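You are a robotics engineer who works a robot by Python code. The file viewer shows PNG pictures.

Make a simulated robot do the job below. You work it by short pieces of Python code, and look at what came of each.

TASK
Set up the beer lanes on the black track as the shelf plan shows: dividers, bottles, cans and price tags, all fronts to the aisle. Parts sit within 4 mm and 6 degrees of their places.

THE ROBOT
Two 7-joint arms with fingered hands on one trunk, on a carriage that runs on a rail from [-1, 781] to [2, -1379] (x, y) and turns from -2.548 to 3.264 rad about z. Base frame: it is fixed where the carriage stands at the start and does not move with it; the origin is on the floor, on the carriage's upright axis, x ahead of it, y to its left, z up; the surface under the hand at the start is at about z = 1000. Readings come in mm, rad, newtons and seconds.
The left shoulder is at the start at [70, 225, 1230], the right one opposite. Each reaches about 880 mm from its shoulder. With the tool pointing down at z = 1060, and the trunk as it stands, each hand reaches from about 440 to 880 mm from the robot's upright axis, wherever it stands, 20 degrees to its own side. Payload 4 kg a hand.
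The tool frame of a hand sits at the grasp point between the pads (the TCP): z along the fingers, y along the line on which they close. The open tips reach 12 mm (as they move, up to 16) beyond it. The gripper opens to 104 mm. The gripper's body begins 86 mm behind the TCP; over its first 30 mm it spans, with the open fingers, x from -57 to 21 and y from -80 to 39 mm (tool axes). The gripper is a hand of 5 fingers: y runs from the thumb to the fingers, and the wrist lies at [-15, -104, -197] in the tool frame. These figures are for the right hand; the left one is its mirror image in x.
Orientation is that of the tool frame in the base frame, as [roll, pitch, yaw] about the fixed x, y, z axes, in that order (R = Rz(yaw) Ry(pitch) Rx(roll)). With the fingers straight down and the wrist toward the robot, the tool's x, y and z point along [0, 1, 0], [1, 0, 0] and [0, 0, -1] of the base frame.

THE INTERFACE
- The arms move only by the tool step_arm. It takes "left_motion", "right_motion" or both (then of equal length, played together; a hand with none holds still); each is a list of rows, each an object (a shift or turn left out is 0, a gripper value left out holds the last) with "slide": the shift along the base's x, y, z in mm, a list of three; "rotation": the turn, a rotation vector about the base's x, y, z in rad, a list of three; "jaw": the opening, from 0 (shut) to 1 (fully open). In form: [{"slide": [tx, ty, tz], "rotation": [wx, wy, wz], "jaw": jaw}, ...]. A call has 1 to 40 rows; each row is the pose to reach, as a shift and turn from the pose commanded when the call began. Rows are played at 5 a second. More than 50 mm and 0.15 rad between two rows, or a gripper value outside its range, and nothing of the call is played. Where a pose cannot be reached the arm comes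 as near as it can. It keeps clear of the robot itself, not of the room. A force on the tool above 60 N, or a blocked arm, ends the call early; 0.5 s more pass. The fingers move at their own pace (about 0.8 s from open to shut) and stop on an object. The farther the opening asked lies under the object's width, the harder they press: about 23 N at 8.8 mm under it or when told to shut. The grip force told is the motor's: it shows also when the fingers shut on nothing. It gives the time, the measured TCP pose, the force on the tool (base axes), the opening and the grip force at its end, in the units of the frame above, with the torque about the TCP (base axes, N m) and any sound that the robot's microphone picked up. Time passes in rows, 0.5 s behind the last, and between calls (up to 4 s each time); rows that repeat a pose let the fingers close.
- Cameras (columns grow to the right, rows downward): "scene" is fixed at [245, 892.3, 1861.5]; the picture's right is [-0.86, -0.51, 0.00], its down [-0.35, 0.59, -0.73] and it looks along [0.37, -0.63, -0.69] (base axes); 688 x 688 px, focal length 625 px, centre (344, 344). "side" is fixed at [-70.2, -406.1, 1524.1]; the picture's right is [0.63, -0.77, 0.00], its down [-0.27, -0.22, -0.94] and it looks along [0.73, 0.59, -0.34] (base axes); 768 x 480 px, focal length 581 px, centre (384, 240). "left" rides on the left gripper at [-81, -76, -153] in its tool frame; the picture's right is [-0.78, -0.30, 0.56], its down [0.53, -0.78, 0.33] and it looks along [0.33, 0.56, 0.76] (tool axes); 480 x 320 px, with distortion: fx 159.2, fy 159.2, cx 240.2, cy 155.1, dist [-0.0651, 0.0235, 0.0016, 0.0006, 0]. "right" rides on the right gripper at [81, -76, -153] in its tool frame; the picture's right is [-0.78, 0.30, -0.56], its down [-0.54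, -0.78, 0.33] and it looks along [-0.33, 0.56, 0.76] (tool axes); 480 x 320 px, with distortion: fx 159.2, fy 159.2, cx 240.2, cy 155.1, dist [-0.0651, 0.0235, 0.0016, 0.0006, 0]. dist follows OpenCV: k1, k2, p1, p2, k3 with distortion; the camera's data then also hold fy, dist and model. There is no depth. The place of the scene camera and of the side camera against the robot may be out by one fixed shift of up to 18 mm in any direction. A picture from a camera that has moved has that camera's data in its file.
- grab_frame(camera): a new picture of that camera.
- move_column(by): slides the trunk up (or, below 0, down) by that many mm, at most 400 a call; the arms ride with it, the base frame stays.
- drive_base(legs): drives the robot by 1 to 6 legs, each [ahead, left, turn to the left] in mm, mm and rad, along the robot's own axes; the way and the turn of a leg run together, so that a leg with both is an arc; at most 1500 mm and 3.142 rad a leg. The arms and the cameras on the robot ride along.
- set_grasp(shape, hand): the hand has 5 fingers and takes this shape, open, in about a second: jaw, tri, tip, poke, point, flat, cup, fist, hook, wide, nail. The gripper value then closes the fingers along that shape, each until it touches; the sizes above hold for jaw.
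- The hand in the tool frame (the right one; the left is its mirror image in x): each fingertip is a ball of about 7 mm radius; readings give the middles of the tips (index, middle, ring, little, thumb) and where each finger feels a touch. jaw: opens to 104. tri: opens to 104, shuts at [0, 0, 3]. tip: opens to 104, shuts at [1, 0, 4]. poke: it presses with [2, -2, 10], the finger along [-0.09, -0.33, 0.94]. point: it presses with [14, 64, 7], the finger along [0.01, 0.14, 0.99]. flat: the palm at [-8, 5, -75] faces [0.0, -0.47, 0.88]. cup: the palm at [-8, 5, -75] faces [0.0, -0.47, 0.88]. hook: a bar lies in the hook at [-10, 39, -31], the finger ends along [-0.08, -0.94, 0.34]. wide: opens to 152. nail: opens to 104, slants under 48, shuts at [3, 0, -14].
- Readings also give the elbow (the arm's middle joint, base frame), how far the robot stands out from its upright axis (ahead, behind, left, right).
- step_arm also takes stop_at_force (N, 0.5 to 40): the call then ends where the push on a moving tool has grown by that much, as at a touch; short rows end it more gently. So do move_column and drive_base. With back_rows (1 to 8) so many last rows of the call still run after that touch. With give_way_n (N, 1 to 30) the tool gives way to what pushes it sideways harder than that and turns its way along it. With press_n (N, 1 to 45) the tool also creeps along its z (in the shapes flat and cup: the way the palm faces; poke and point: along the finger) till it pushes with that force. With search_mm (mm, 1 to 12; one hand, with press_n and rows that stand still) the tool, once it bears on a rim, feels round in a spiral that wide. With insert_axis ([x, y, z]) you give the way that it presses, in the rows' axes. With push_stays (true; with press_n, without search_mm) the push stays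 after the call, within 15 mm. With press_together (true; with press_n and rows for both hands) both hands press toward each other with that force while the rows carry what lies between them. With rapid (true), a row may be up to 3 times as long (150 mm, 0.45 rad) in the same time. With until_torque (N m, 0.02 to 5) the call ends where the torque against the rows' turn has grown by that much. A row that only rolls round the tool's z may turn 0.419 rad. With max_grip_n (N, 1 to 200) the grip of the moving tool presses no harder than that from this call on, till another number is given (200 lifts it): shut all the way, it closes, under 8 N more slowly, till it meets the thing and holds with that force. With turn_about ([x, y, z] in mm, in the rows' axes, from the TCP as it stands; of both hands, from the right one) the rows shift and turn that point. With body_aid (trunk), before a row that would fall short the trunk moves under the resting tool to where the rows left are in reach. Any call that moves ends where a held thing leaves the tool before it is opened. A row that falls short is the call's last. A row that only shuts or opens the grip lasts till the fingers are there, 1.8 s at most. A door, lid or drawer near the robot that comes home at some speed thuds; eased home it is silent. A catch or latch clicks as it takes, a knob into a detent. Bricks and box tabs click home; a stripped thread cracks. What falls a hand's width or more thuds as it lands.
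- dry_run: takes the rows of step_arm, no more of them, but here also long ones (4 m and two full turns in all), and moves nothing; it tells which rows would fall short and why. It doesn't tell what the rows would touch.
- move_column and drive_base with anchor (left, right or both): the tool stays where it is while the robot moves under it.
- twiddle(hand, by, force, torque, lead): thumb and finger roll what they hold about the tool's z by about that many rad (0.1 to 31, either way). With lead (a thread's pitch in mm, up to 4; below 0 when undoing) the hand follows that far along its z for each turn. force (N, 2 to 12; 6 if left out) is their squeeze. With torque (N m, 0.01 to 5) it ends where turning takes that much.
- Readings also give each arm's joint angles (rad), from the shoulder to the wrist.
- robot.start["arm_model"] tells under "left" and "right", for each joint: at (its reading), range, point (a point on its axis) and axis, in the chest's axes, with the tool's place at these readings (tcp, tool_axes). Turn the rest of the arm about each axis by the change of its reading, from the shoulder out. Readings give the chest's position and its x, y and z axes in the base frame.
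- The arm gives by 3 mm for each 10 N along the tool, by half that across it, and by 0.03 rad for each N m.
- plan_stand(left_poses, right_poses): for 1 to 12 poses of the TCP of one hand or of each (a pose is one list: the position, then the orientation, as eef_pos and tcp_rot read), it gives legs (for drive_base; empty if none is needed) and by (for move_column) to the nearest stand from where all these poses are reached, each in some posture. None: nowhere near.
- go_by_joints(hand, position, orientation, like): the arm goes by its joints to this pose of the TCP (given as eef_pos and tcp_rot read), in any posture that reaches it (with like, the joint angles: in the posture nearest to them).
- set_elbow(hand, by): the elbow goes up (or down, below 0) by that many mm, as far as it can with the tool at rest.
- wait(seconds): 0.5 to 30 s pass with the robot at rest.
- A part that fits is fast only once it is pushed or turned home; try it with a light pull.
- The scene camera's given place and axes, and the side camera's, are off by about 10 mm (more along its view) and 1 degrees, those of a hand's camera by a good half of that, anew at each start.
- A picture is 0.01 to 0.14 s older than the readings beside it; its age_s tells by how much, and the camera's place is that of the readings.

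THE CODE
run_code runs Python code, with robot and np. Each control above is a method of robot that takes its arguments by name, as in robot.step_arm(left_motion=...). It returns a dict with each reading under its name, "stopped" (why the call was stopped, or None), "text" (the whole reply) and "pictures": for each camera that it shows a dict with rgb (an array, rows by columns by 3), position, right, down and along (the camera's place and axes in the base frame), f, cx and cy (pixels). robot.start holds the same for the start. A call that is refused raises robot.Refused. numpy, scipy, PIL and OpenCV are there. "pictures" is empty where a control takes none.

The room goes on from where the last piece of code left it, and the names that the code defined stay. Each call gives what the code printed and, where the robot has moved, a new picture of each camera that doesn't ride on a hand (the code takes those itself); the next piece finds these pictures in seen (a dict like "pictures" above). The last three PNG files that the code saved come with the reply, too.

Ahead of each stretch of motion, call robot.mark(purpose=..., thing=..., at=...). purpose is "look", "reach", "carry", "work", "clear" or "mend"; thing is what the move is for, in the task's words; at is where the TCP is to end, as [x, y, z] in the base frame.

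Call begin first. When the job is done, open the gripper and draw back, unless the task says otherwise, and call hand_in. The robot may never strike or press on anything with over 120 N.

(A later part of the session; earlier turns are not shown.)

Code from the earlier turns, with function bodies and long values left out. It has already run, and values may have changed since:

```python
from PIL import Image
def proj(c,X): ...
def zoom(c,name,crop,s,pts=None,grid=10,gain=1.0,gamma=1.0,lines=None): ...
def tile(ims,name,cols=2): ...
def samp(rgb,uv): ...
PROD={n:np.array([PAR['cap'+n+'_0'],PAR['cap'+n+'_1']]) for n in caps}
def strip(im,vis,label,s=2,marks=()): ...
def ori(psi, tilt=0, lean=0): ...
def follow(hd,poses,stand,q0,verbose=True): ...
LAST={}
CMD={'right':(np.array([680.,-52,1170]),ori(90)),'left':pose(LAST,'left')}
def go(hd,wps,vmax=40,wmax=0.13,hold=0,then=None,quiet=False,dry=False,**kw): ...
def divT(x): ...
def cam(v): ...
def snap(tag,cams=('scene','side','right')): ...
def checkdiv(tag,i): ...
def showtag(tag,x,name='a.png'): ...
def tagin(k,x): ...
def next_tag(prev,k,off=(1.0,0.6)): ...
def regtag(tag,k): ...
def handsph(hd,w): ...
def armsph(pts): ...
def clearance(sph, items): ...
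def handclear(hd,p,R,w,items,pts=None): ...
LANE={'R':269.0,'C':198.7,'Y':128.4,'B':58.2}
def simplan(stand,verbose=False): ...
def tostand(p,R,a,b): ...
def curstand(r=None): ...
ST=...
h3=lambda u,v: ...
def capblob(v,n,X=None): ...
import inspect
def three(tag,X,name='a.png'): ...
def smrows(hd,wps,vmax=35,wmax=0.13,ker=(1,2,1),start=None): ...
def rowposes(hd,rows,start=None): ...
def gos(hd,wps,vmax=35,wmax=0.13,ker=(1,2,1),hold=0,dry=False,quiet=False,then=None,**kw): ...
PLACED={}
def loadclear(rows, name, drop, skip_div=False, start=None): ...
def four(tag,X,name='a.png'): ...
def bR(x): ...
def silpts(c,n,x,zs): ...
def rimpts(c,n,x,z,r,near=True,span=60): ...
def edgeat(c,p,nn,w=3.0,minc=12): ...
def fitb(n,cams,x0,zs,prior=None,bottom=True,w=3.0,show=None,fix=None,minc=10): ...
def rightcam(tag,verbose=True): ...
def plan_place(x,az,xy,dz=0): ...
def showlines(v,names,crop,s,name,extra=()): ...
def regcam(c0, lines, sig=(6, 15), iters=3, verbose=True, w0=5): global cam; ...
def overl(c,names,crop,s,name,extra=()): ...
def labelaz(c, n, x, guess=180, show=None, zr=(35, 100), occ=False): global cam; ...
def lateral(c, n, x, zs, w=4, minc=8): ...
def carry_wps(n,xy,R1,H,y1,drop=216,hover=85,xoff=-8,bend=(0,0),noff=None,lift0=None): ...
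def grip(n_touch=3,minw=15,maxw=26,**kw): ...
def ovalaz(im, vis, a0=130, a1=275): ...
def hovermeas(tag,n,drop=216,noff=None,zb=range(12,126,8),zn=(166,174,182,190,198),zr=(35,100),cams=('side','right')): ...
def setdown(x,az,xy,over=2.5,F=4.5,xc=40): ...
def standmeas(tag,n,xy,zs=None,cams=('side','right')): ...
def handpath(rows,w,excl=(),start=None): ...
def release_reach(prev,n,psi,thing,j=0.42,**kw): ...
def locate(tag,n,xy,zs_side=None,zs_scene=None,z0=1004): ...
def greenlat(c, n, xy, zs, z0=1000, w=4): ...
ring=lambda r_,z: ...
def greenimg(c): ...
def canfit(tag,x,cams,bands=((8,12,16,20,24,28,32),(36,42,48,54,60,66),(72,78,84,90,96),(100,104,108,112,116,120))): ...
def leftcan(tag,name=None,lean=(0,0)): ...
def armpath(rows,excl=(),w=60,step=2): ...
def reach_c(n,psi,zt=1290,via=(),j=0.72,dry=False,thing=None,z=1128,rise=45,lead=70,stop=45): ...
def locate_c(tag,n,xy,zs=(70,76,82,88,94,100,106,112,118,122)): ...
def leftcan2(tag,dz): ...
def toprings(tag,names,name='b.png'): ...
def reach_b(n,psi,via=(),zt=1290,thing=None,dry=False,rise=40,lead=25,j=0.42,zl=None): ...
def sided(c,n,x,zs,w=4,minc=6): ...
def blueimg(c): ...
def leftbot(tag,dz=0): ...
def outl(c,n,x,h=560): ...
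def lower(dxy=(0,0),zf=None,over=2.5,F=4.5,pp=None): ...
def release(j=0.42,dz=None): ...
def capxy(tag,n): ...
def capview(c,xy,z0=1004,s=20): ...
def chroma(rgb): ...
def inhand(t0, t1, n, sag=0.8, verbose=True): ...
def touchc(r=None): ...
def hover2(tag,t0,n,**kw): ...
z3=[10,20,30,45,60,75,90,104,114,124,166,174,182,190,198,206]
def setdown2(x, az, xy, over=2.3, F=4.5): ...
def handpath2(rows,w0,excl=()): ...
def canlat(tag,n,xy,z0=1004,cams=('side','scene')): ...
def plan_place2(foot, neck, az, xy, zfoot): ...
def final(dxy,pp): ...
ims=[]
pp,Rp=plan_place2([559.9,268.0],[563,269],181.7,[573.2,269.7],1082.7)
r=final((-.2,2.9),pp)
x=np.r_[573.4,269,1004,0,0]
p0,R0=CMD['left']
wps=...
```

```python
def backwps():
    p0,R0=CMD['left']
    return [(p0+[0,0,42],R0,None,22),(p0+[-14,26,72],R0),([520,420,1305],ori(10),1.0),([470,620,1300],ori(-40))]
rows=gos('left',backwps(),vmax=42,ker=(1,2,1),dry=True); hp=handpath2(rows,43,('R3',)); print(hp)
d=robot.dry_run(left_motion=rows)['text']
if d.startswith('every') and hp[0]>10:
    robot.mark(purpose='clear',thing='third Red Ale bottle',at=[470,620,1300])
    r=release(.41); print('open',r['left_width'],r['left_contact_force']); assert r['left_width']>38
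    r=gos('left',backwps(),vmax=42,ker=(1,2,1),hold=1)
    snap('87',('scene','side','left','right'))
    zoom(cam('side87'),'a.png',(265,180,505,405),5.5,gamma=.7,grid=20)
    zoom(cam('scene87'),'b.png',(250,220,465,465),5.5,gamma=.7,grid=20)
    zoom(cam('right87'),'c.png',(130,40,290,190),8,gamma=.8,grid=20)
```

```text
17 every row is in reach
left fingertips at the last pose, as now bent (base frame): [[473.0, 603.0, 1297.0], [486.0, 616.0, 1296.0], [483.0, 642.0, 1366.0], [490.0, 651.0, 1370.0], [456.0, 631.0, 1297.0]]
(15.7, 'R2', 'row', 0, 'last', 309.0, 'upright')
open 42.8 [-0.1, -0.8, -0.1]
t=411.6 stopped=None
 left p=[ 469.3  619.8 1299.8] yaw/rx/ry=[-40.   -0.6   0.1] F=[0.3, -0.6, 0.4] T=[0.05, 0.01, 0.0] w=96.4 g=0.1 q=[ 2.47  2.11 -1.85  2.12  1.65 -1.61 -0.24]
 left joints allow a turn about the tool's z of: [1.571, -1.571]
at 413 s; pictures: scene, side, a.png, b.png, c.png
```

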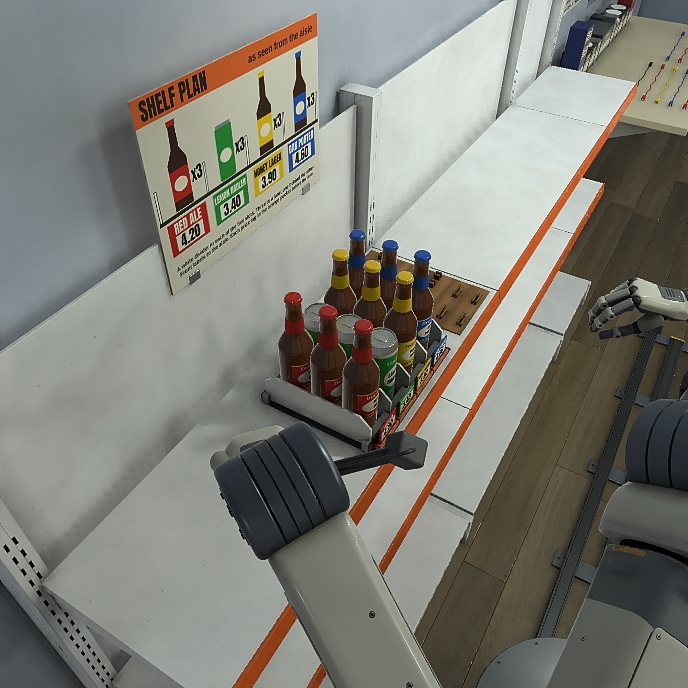

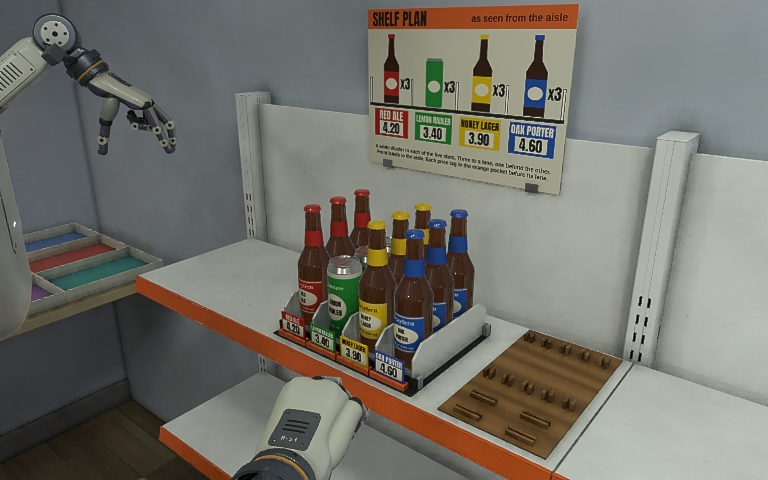

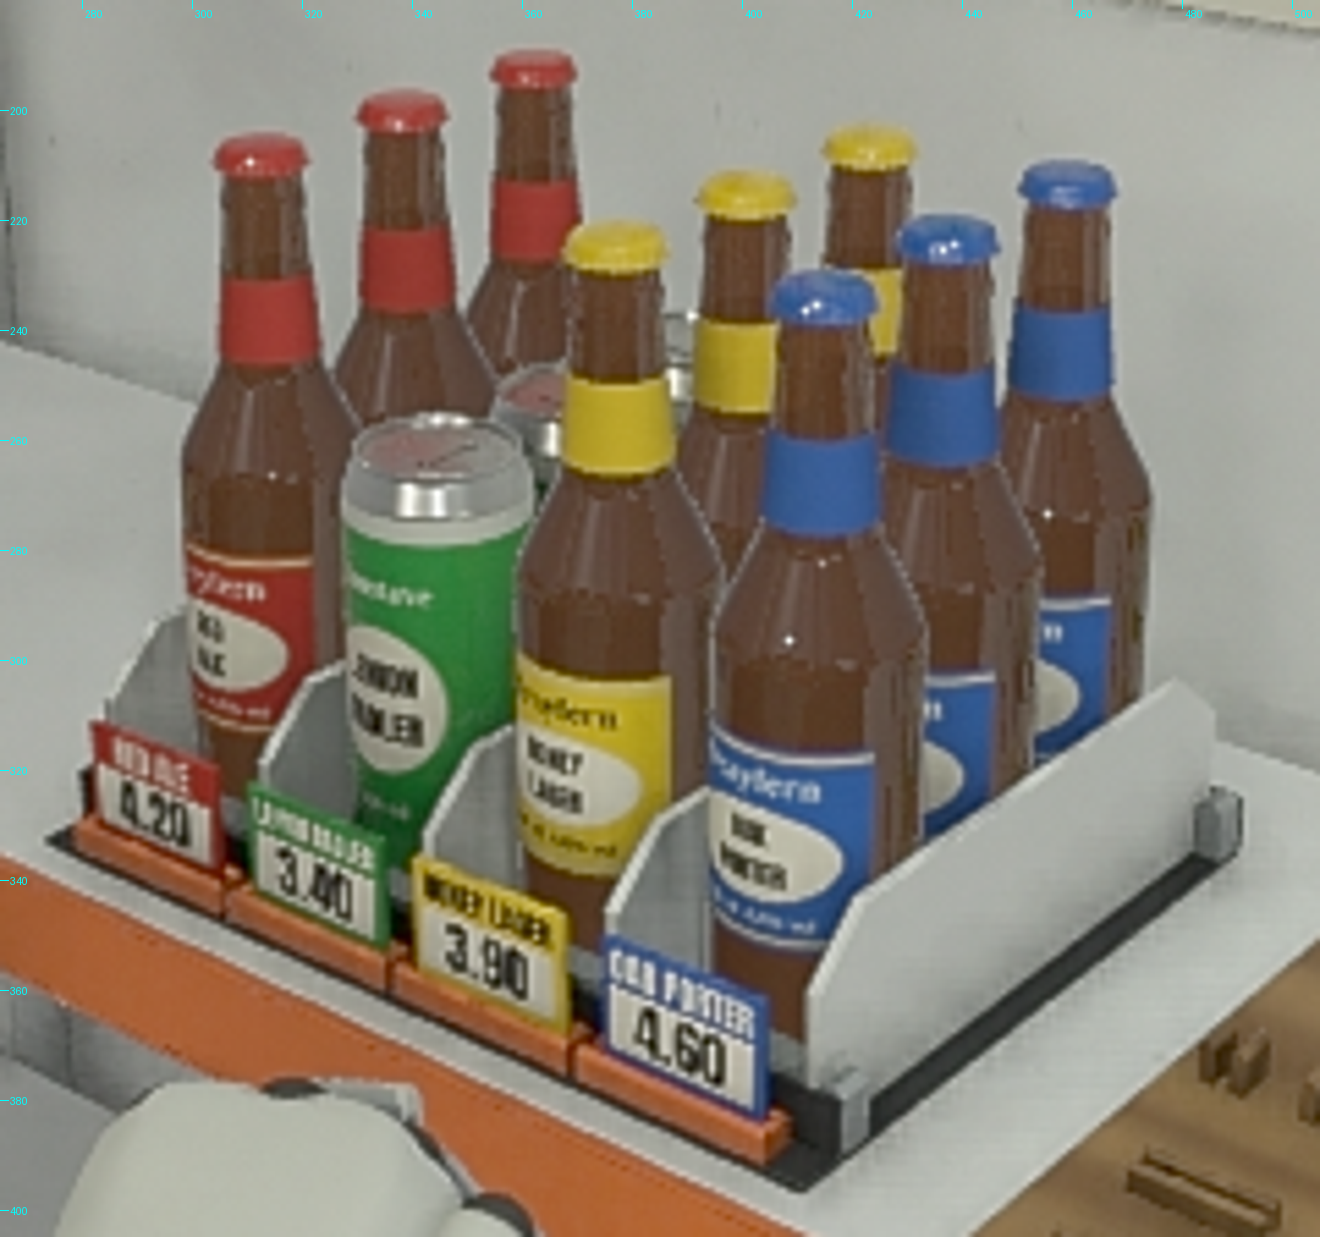

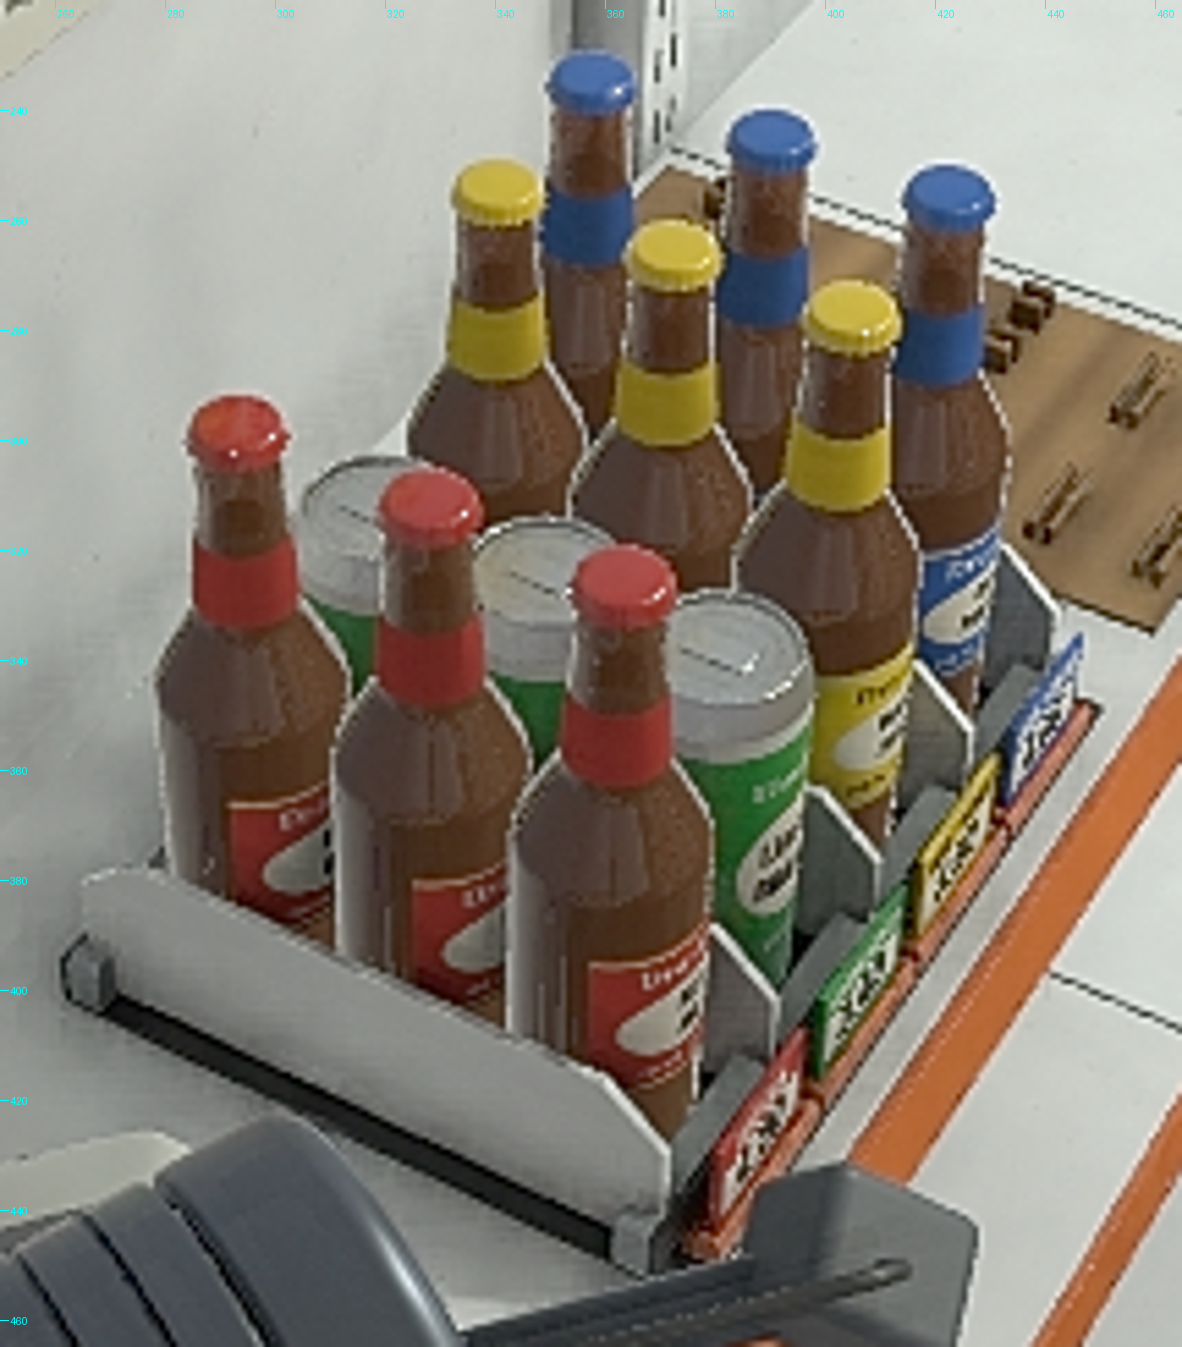

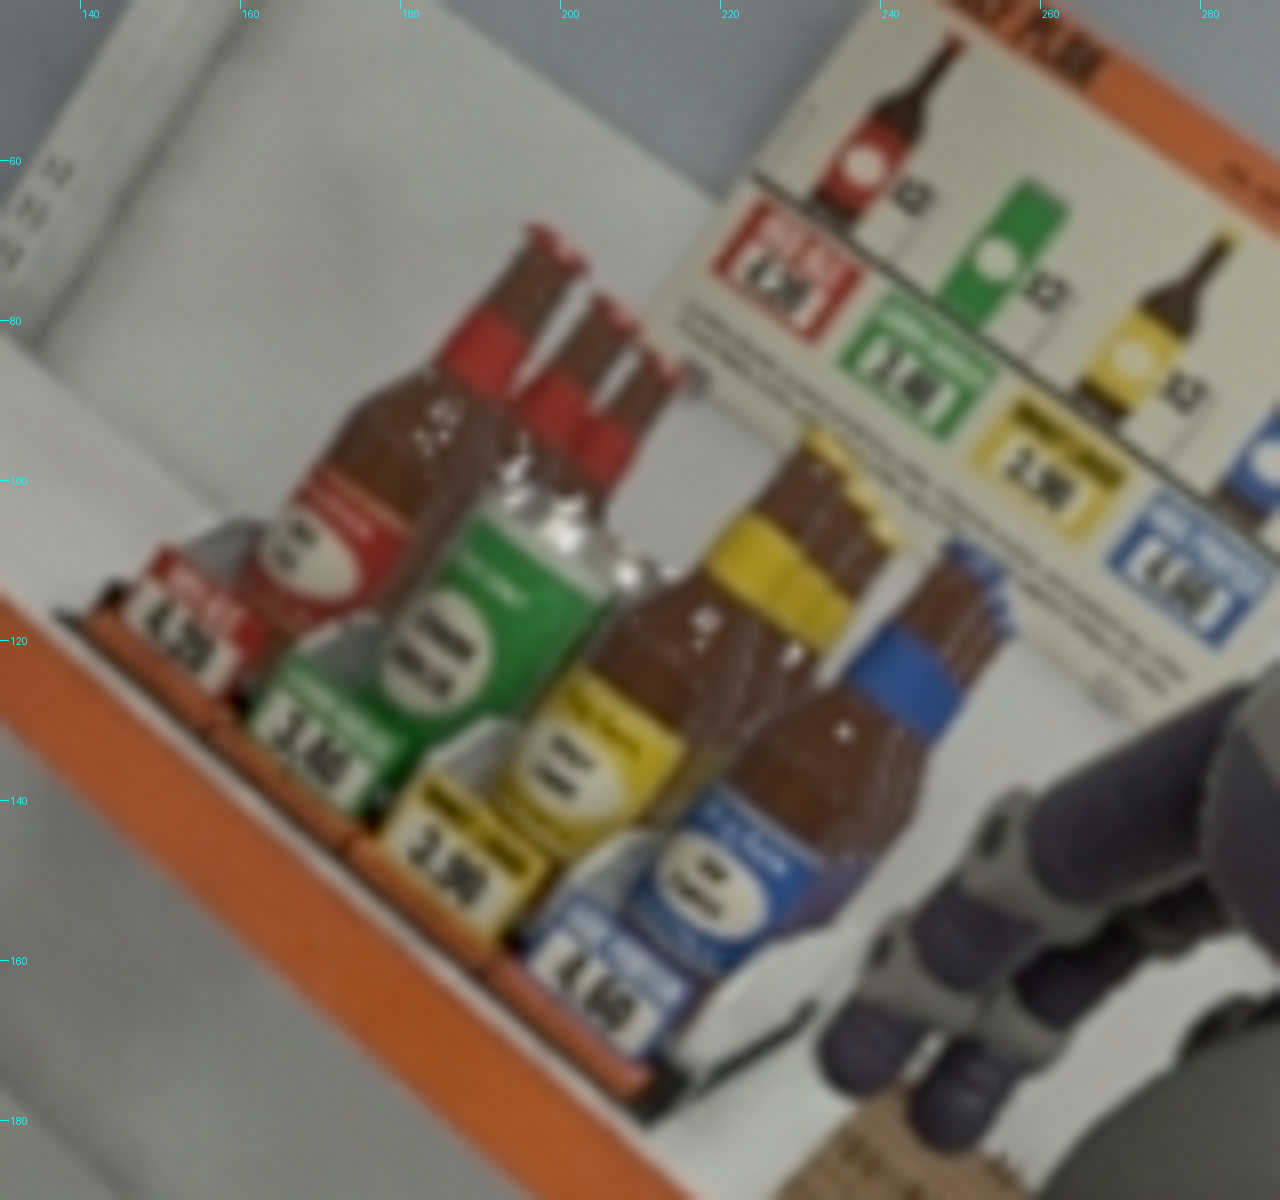

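```python
NOM={'R':('R3','R2','R1'),'Y':('Y1','Y3','Y2'),'B':('B3','B2','B1')}
for k,names in NOM.items():
    for n,xx in zip(names,(573.6,636.6,699.6)):
        x=np.r_[PROD[n],1004,0,0]; zn=[196,199,202,205,208,211,214,217]
        for it in range(2):
            a=lateral(cam('side87'),n,x,zn,w=2.5); b=lateral(cam('scene87'),n,x,zn,w=2.5); x[:2]+=np.linalg.solve(np.array([a[1],b[1]]),[a[0],b[0]])
        PROD[n]=x[:2].copy(); print(n,x[:2].round(1),'off',(x[:2]-[xx,LANE[k]]).round(1),'w',round(a[2],1),round(b[2],1))
ims=[]
for n,tag in(('R3','87'),('C1','87'),('Y1','87'),('B3','87'),('Y3','72'),('C2','58'),('C3','58')):
    hw=44.3 if n[0]=='C' else 51.4
    for k in('scene','side'):
        im,vis=labelaz(cam(k+tag),n,np.r_[PROD[n],1004,0,0],zr=(50,95)); ims.append(strip(im,vis,n+' '+k,s=4,marks=[180-hw,180,180+hw]).crop((400,0,1080,180)))
tile(ims,'a.png',2)
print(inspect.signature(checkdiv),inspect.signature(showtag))
# divider outlines over the last pictures
def divline(y,x0=635.6):
    return np.array([[x0-107,y,1004],[x0-107,y,1048],[x0-84,y,1068.5],[x0+84,y,1068.5],[x0+107,y,1048],[x0+107,y,1004]])
print([ (k,globals()[k]) for k in('DL','DH','DC','DT') ])
o=[]
for k,crop in(('scene',(255,320,460,460)),('side',(270,280,500,400))):
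    c=cam(k+'87'); c0=cam(k+'35'); o.append(zoom(c,None,crop,4,gamma=.7,grid=20)); o.append(zoom(c0,None,crop,4,gamma=.7,grid=20))
tile(o,'b.png',2)
```

```text
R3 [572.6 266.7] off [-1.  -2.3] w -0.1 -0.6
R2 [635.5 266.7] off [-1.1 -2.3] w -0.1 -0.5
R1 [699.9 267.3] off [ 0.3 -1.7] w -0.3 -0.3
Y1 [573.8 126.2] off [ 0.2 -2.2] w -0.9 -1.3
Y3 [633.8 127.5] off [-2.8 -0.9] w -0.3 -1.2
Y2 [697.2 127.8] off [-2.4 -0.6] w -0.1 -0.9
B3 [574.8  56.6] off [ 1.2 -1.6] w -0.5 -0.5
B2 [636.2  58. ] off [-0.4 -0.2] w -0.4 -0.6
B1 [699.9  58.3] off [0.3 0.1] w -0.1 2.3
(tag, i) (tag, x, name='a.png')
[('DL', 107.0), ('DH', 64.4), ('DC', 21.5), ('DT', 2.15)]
at 413 s; pictures: a.png, b.png
```

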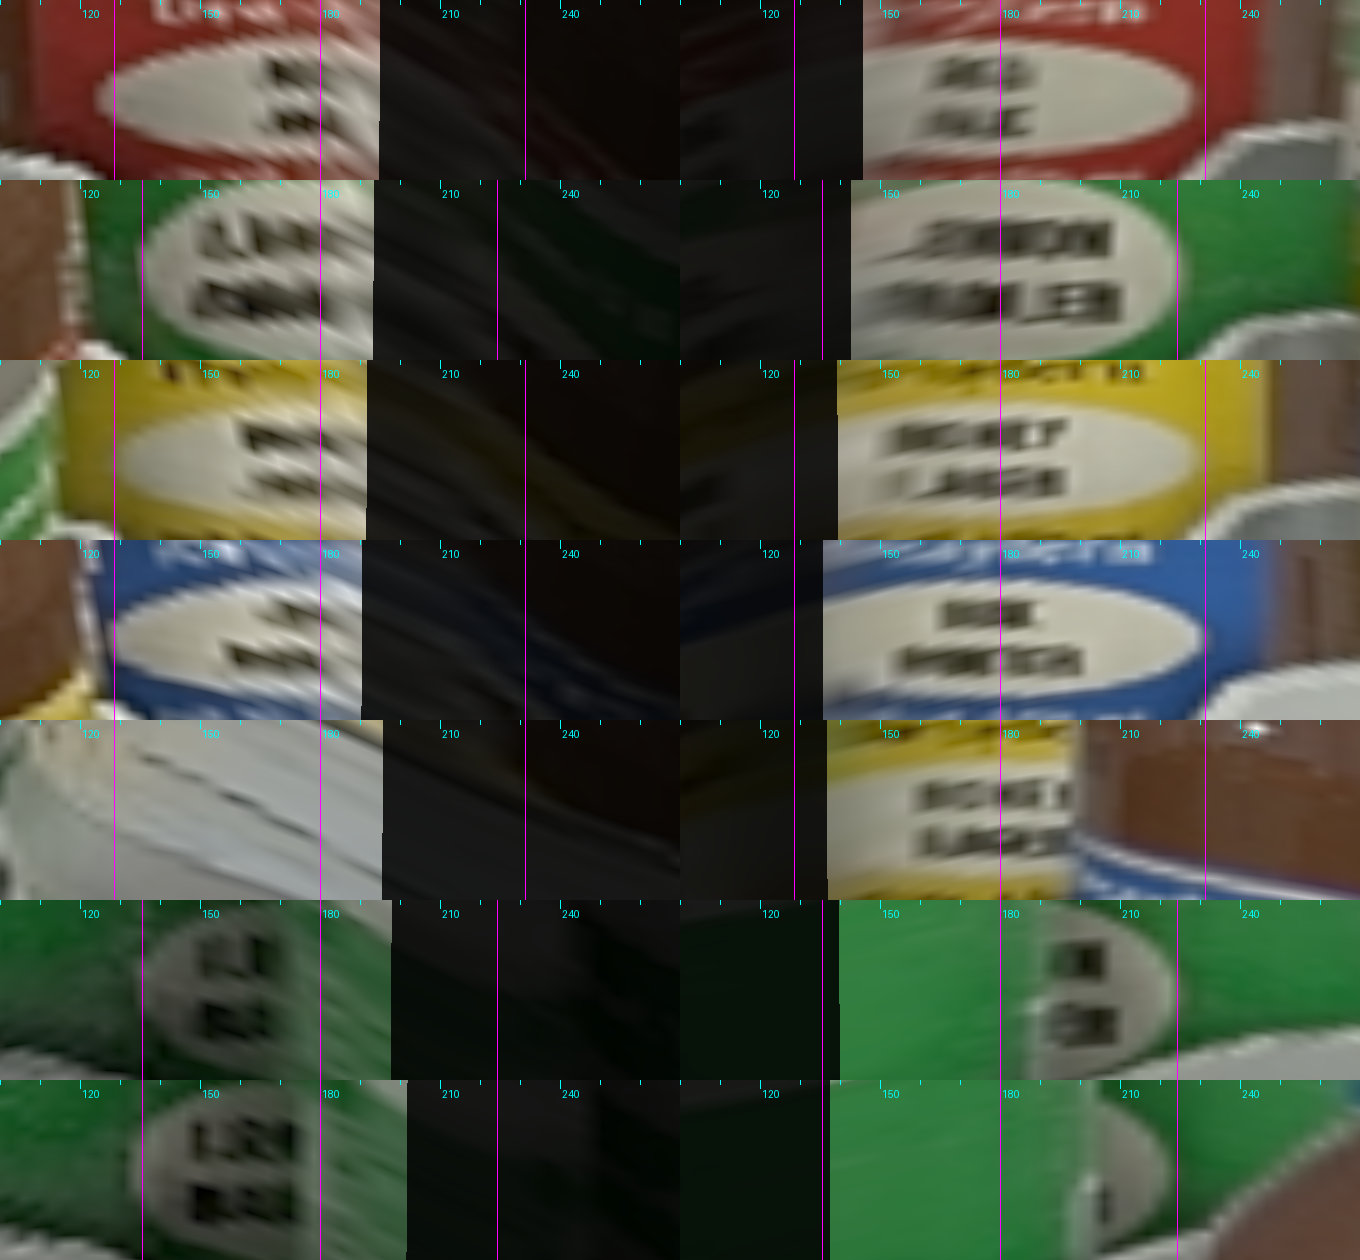

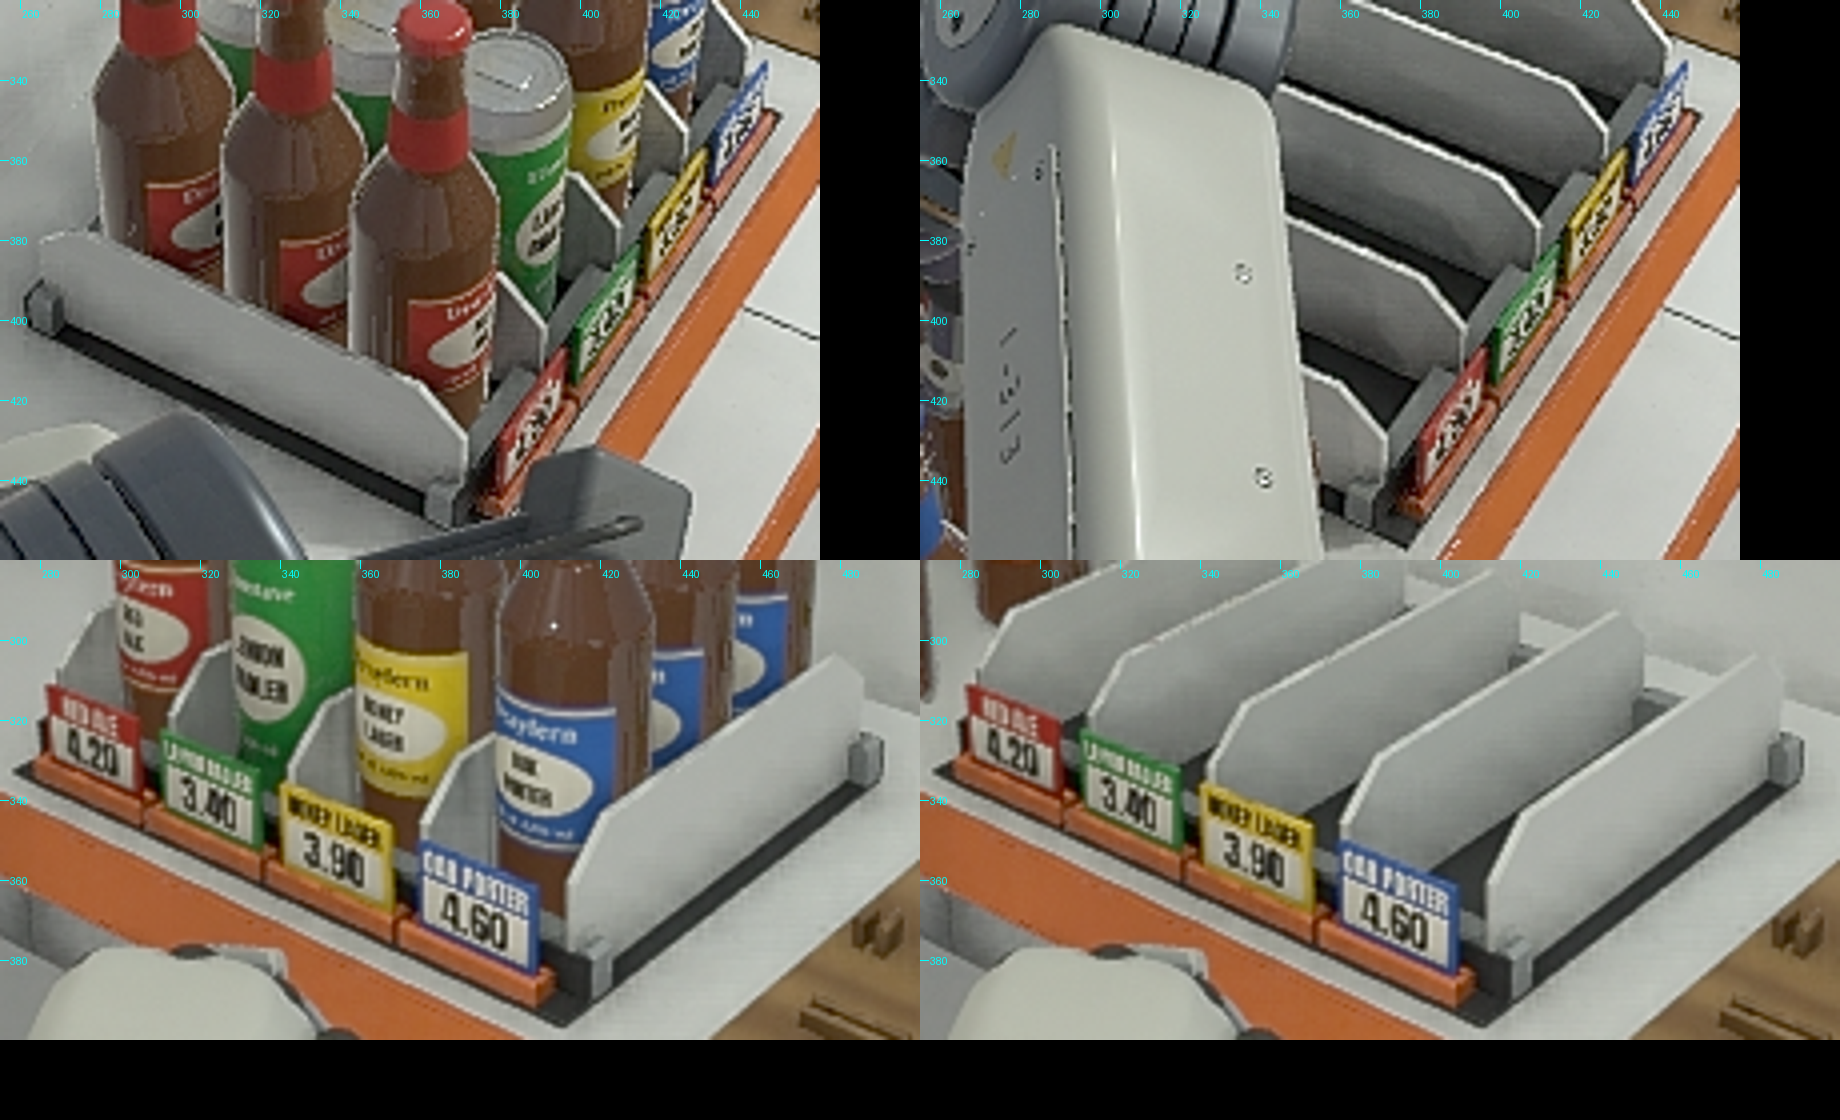

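```python
ims=[]
for t_ in('67','68','69'):
    c=dict(cam('left'+t_)); a=np.asarray(c['rgb'],float)
    ims.append(zoom(c,None,(275,195,315,228),14,gamma=.55,grid=5))
tile(ims,'a.png',3)
ims=[]
for t_,n,xy in(('62','Y2',(702.6,131.8)),('87','Y2',PROD['Y2'])):
    c=cam('scene'+t_); an=np.radians(np.arange(40,200,.25)); zz=np.arange(226,217,-.12); A_,Z_=np.meshgrid(an,zz)
    X=np.stack([xy[0]+14.5*np.cos(A_),xy[1]+14.5*np.sin(A_),1004+Z_],-1); im=samp(c['rgb'],proj(c,X.reshape(-1,3))).reshape(A_.shape+(3,))
    ims.append(Image.fromarray(im.astype(np.uint8)).resize((1280,150)))
for t_ in('73','74','75','84','85','86'):
    c=cam('left'+t_); u=proj(c,np.r_[PROD['Y2'],1070])[0]; print(t_,u.round(),end=' ')
tile(ims,'b.png',1)
c=cam('scene87'); L=[proj(c,divline(304.2+2.15))]; 
tile([zoom(c,None,(255,365,385,455),7,lines=L,gamma=.7),zoom(cam('side87'),None,(400,290,500,390),6.3,lines=[proj(cam('side87'),divline(23.2-2.15))],gamma=.7)],'c.png',2)
```

```text
73 [312. 152.] 74 [303. 149.] 75 [299. 146.] 84 [390. 170.] 85 [391. 166.] 86 [397. 161.]
at 413 s; pictures: a.png, b.png, c.png
```

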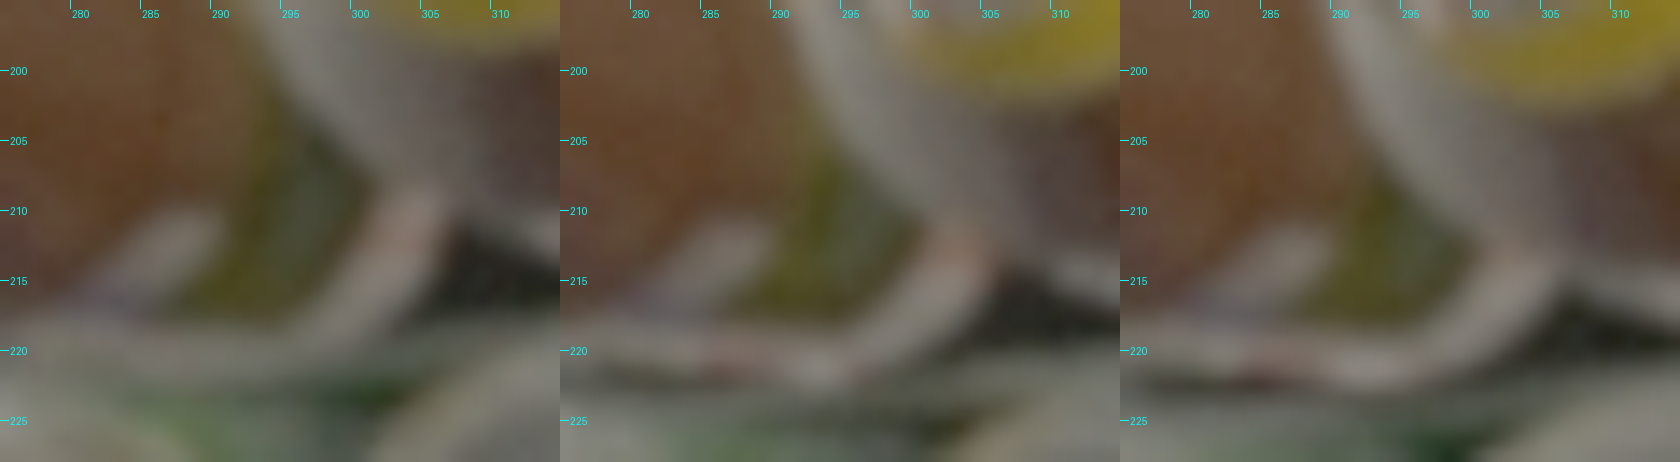

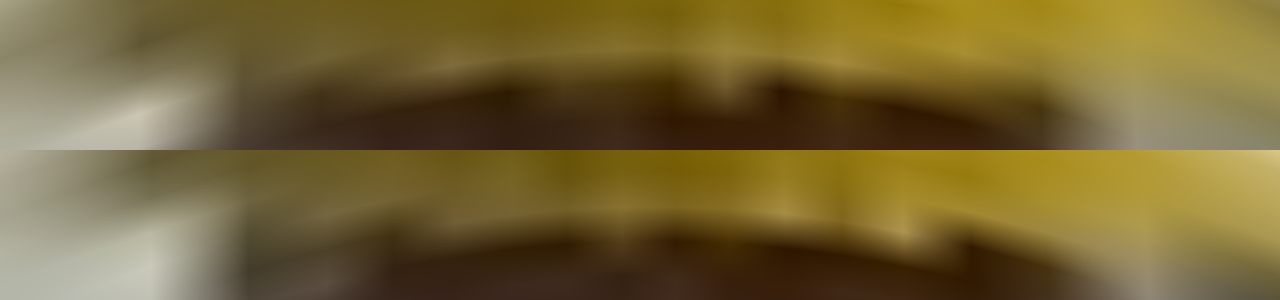

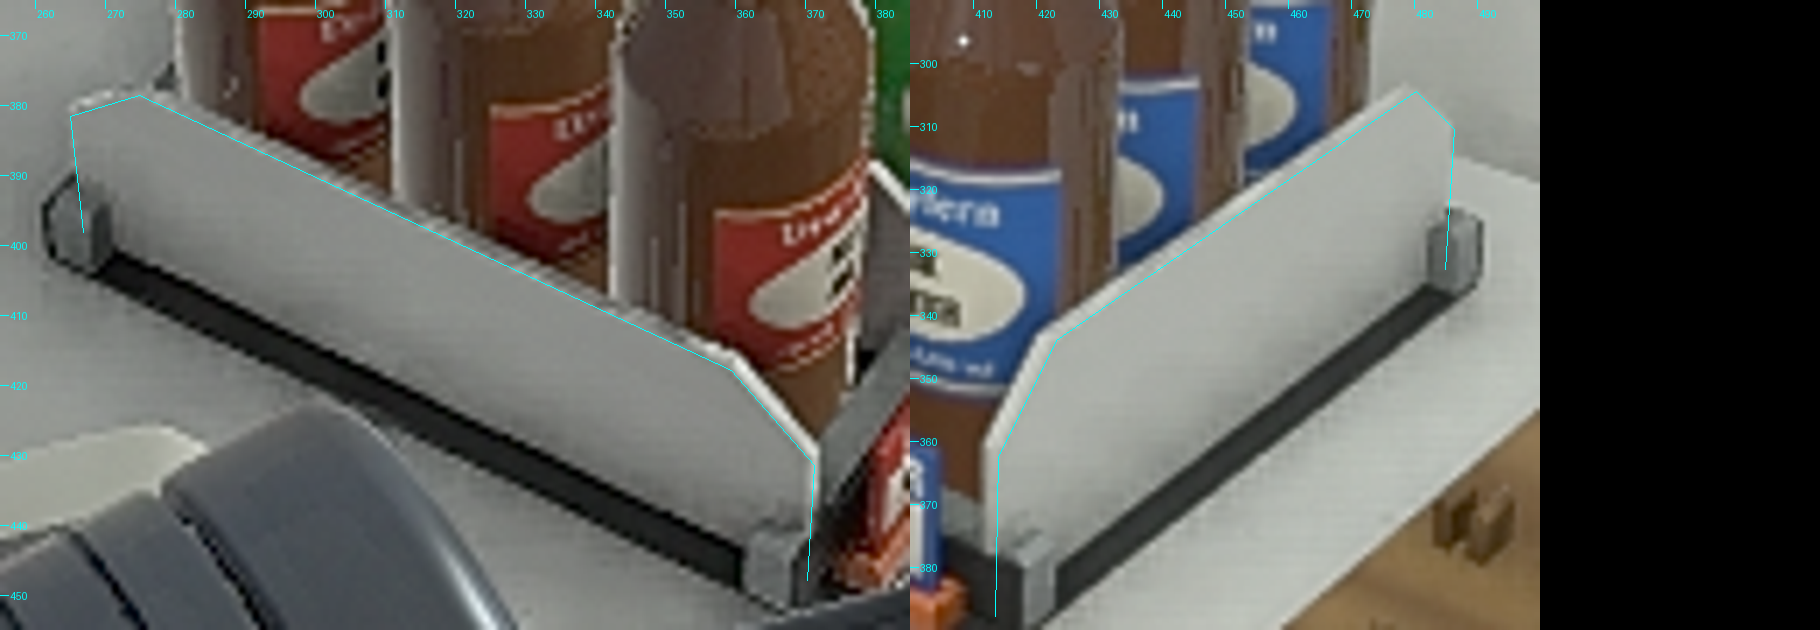

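```python
robot.mark(purpose='clear',thing='the finished beer lanes',at=list(LAST['right_eef_pos']))
r=robot.step_arm(right_motion=[{'jaw':1.0}]); print(r['stopped'],r['left_width'],r['right_width'],r['left_eef_pos'],r['right_eef_pos'],r['right_contact_force'])
```

```text
None 96.4 96.2 [469.4, 619.5, 1300.1] [271.0, -51.1, 1119.2] [-0.3, 0.1, 0.3]
at 418 s; pictures: scene, side
```

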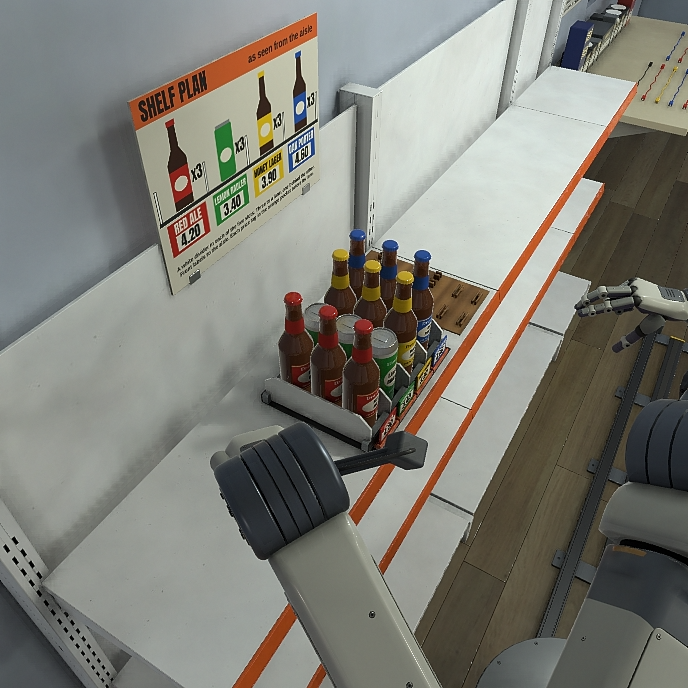

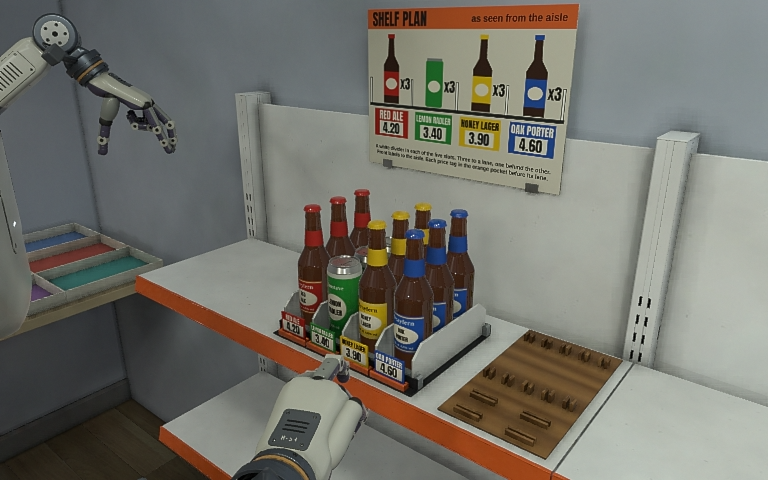

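Request:
hand_in()

```text
Handed in.
```

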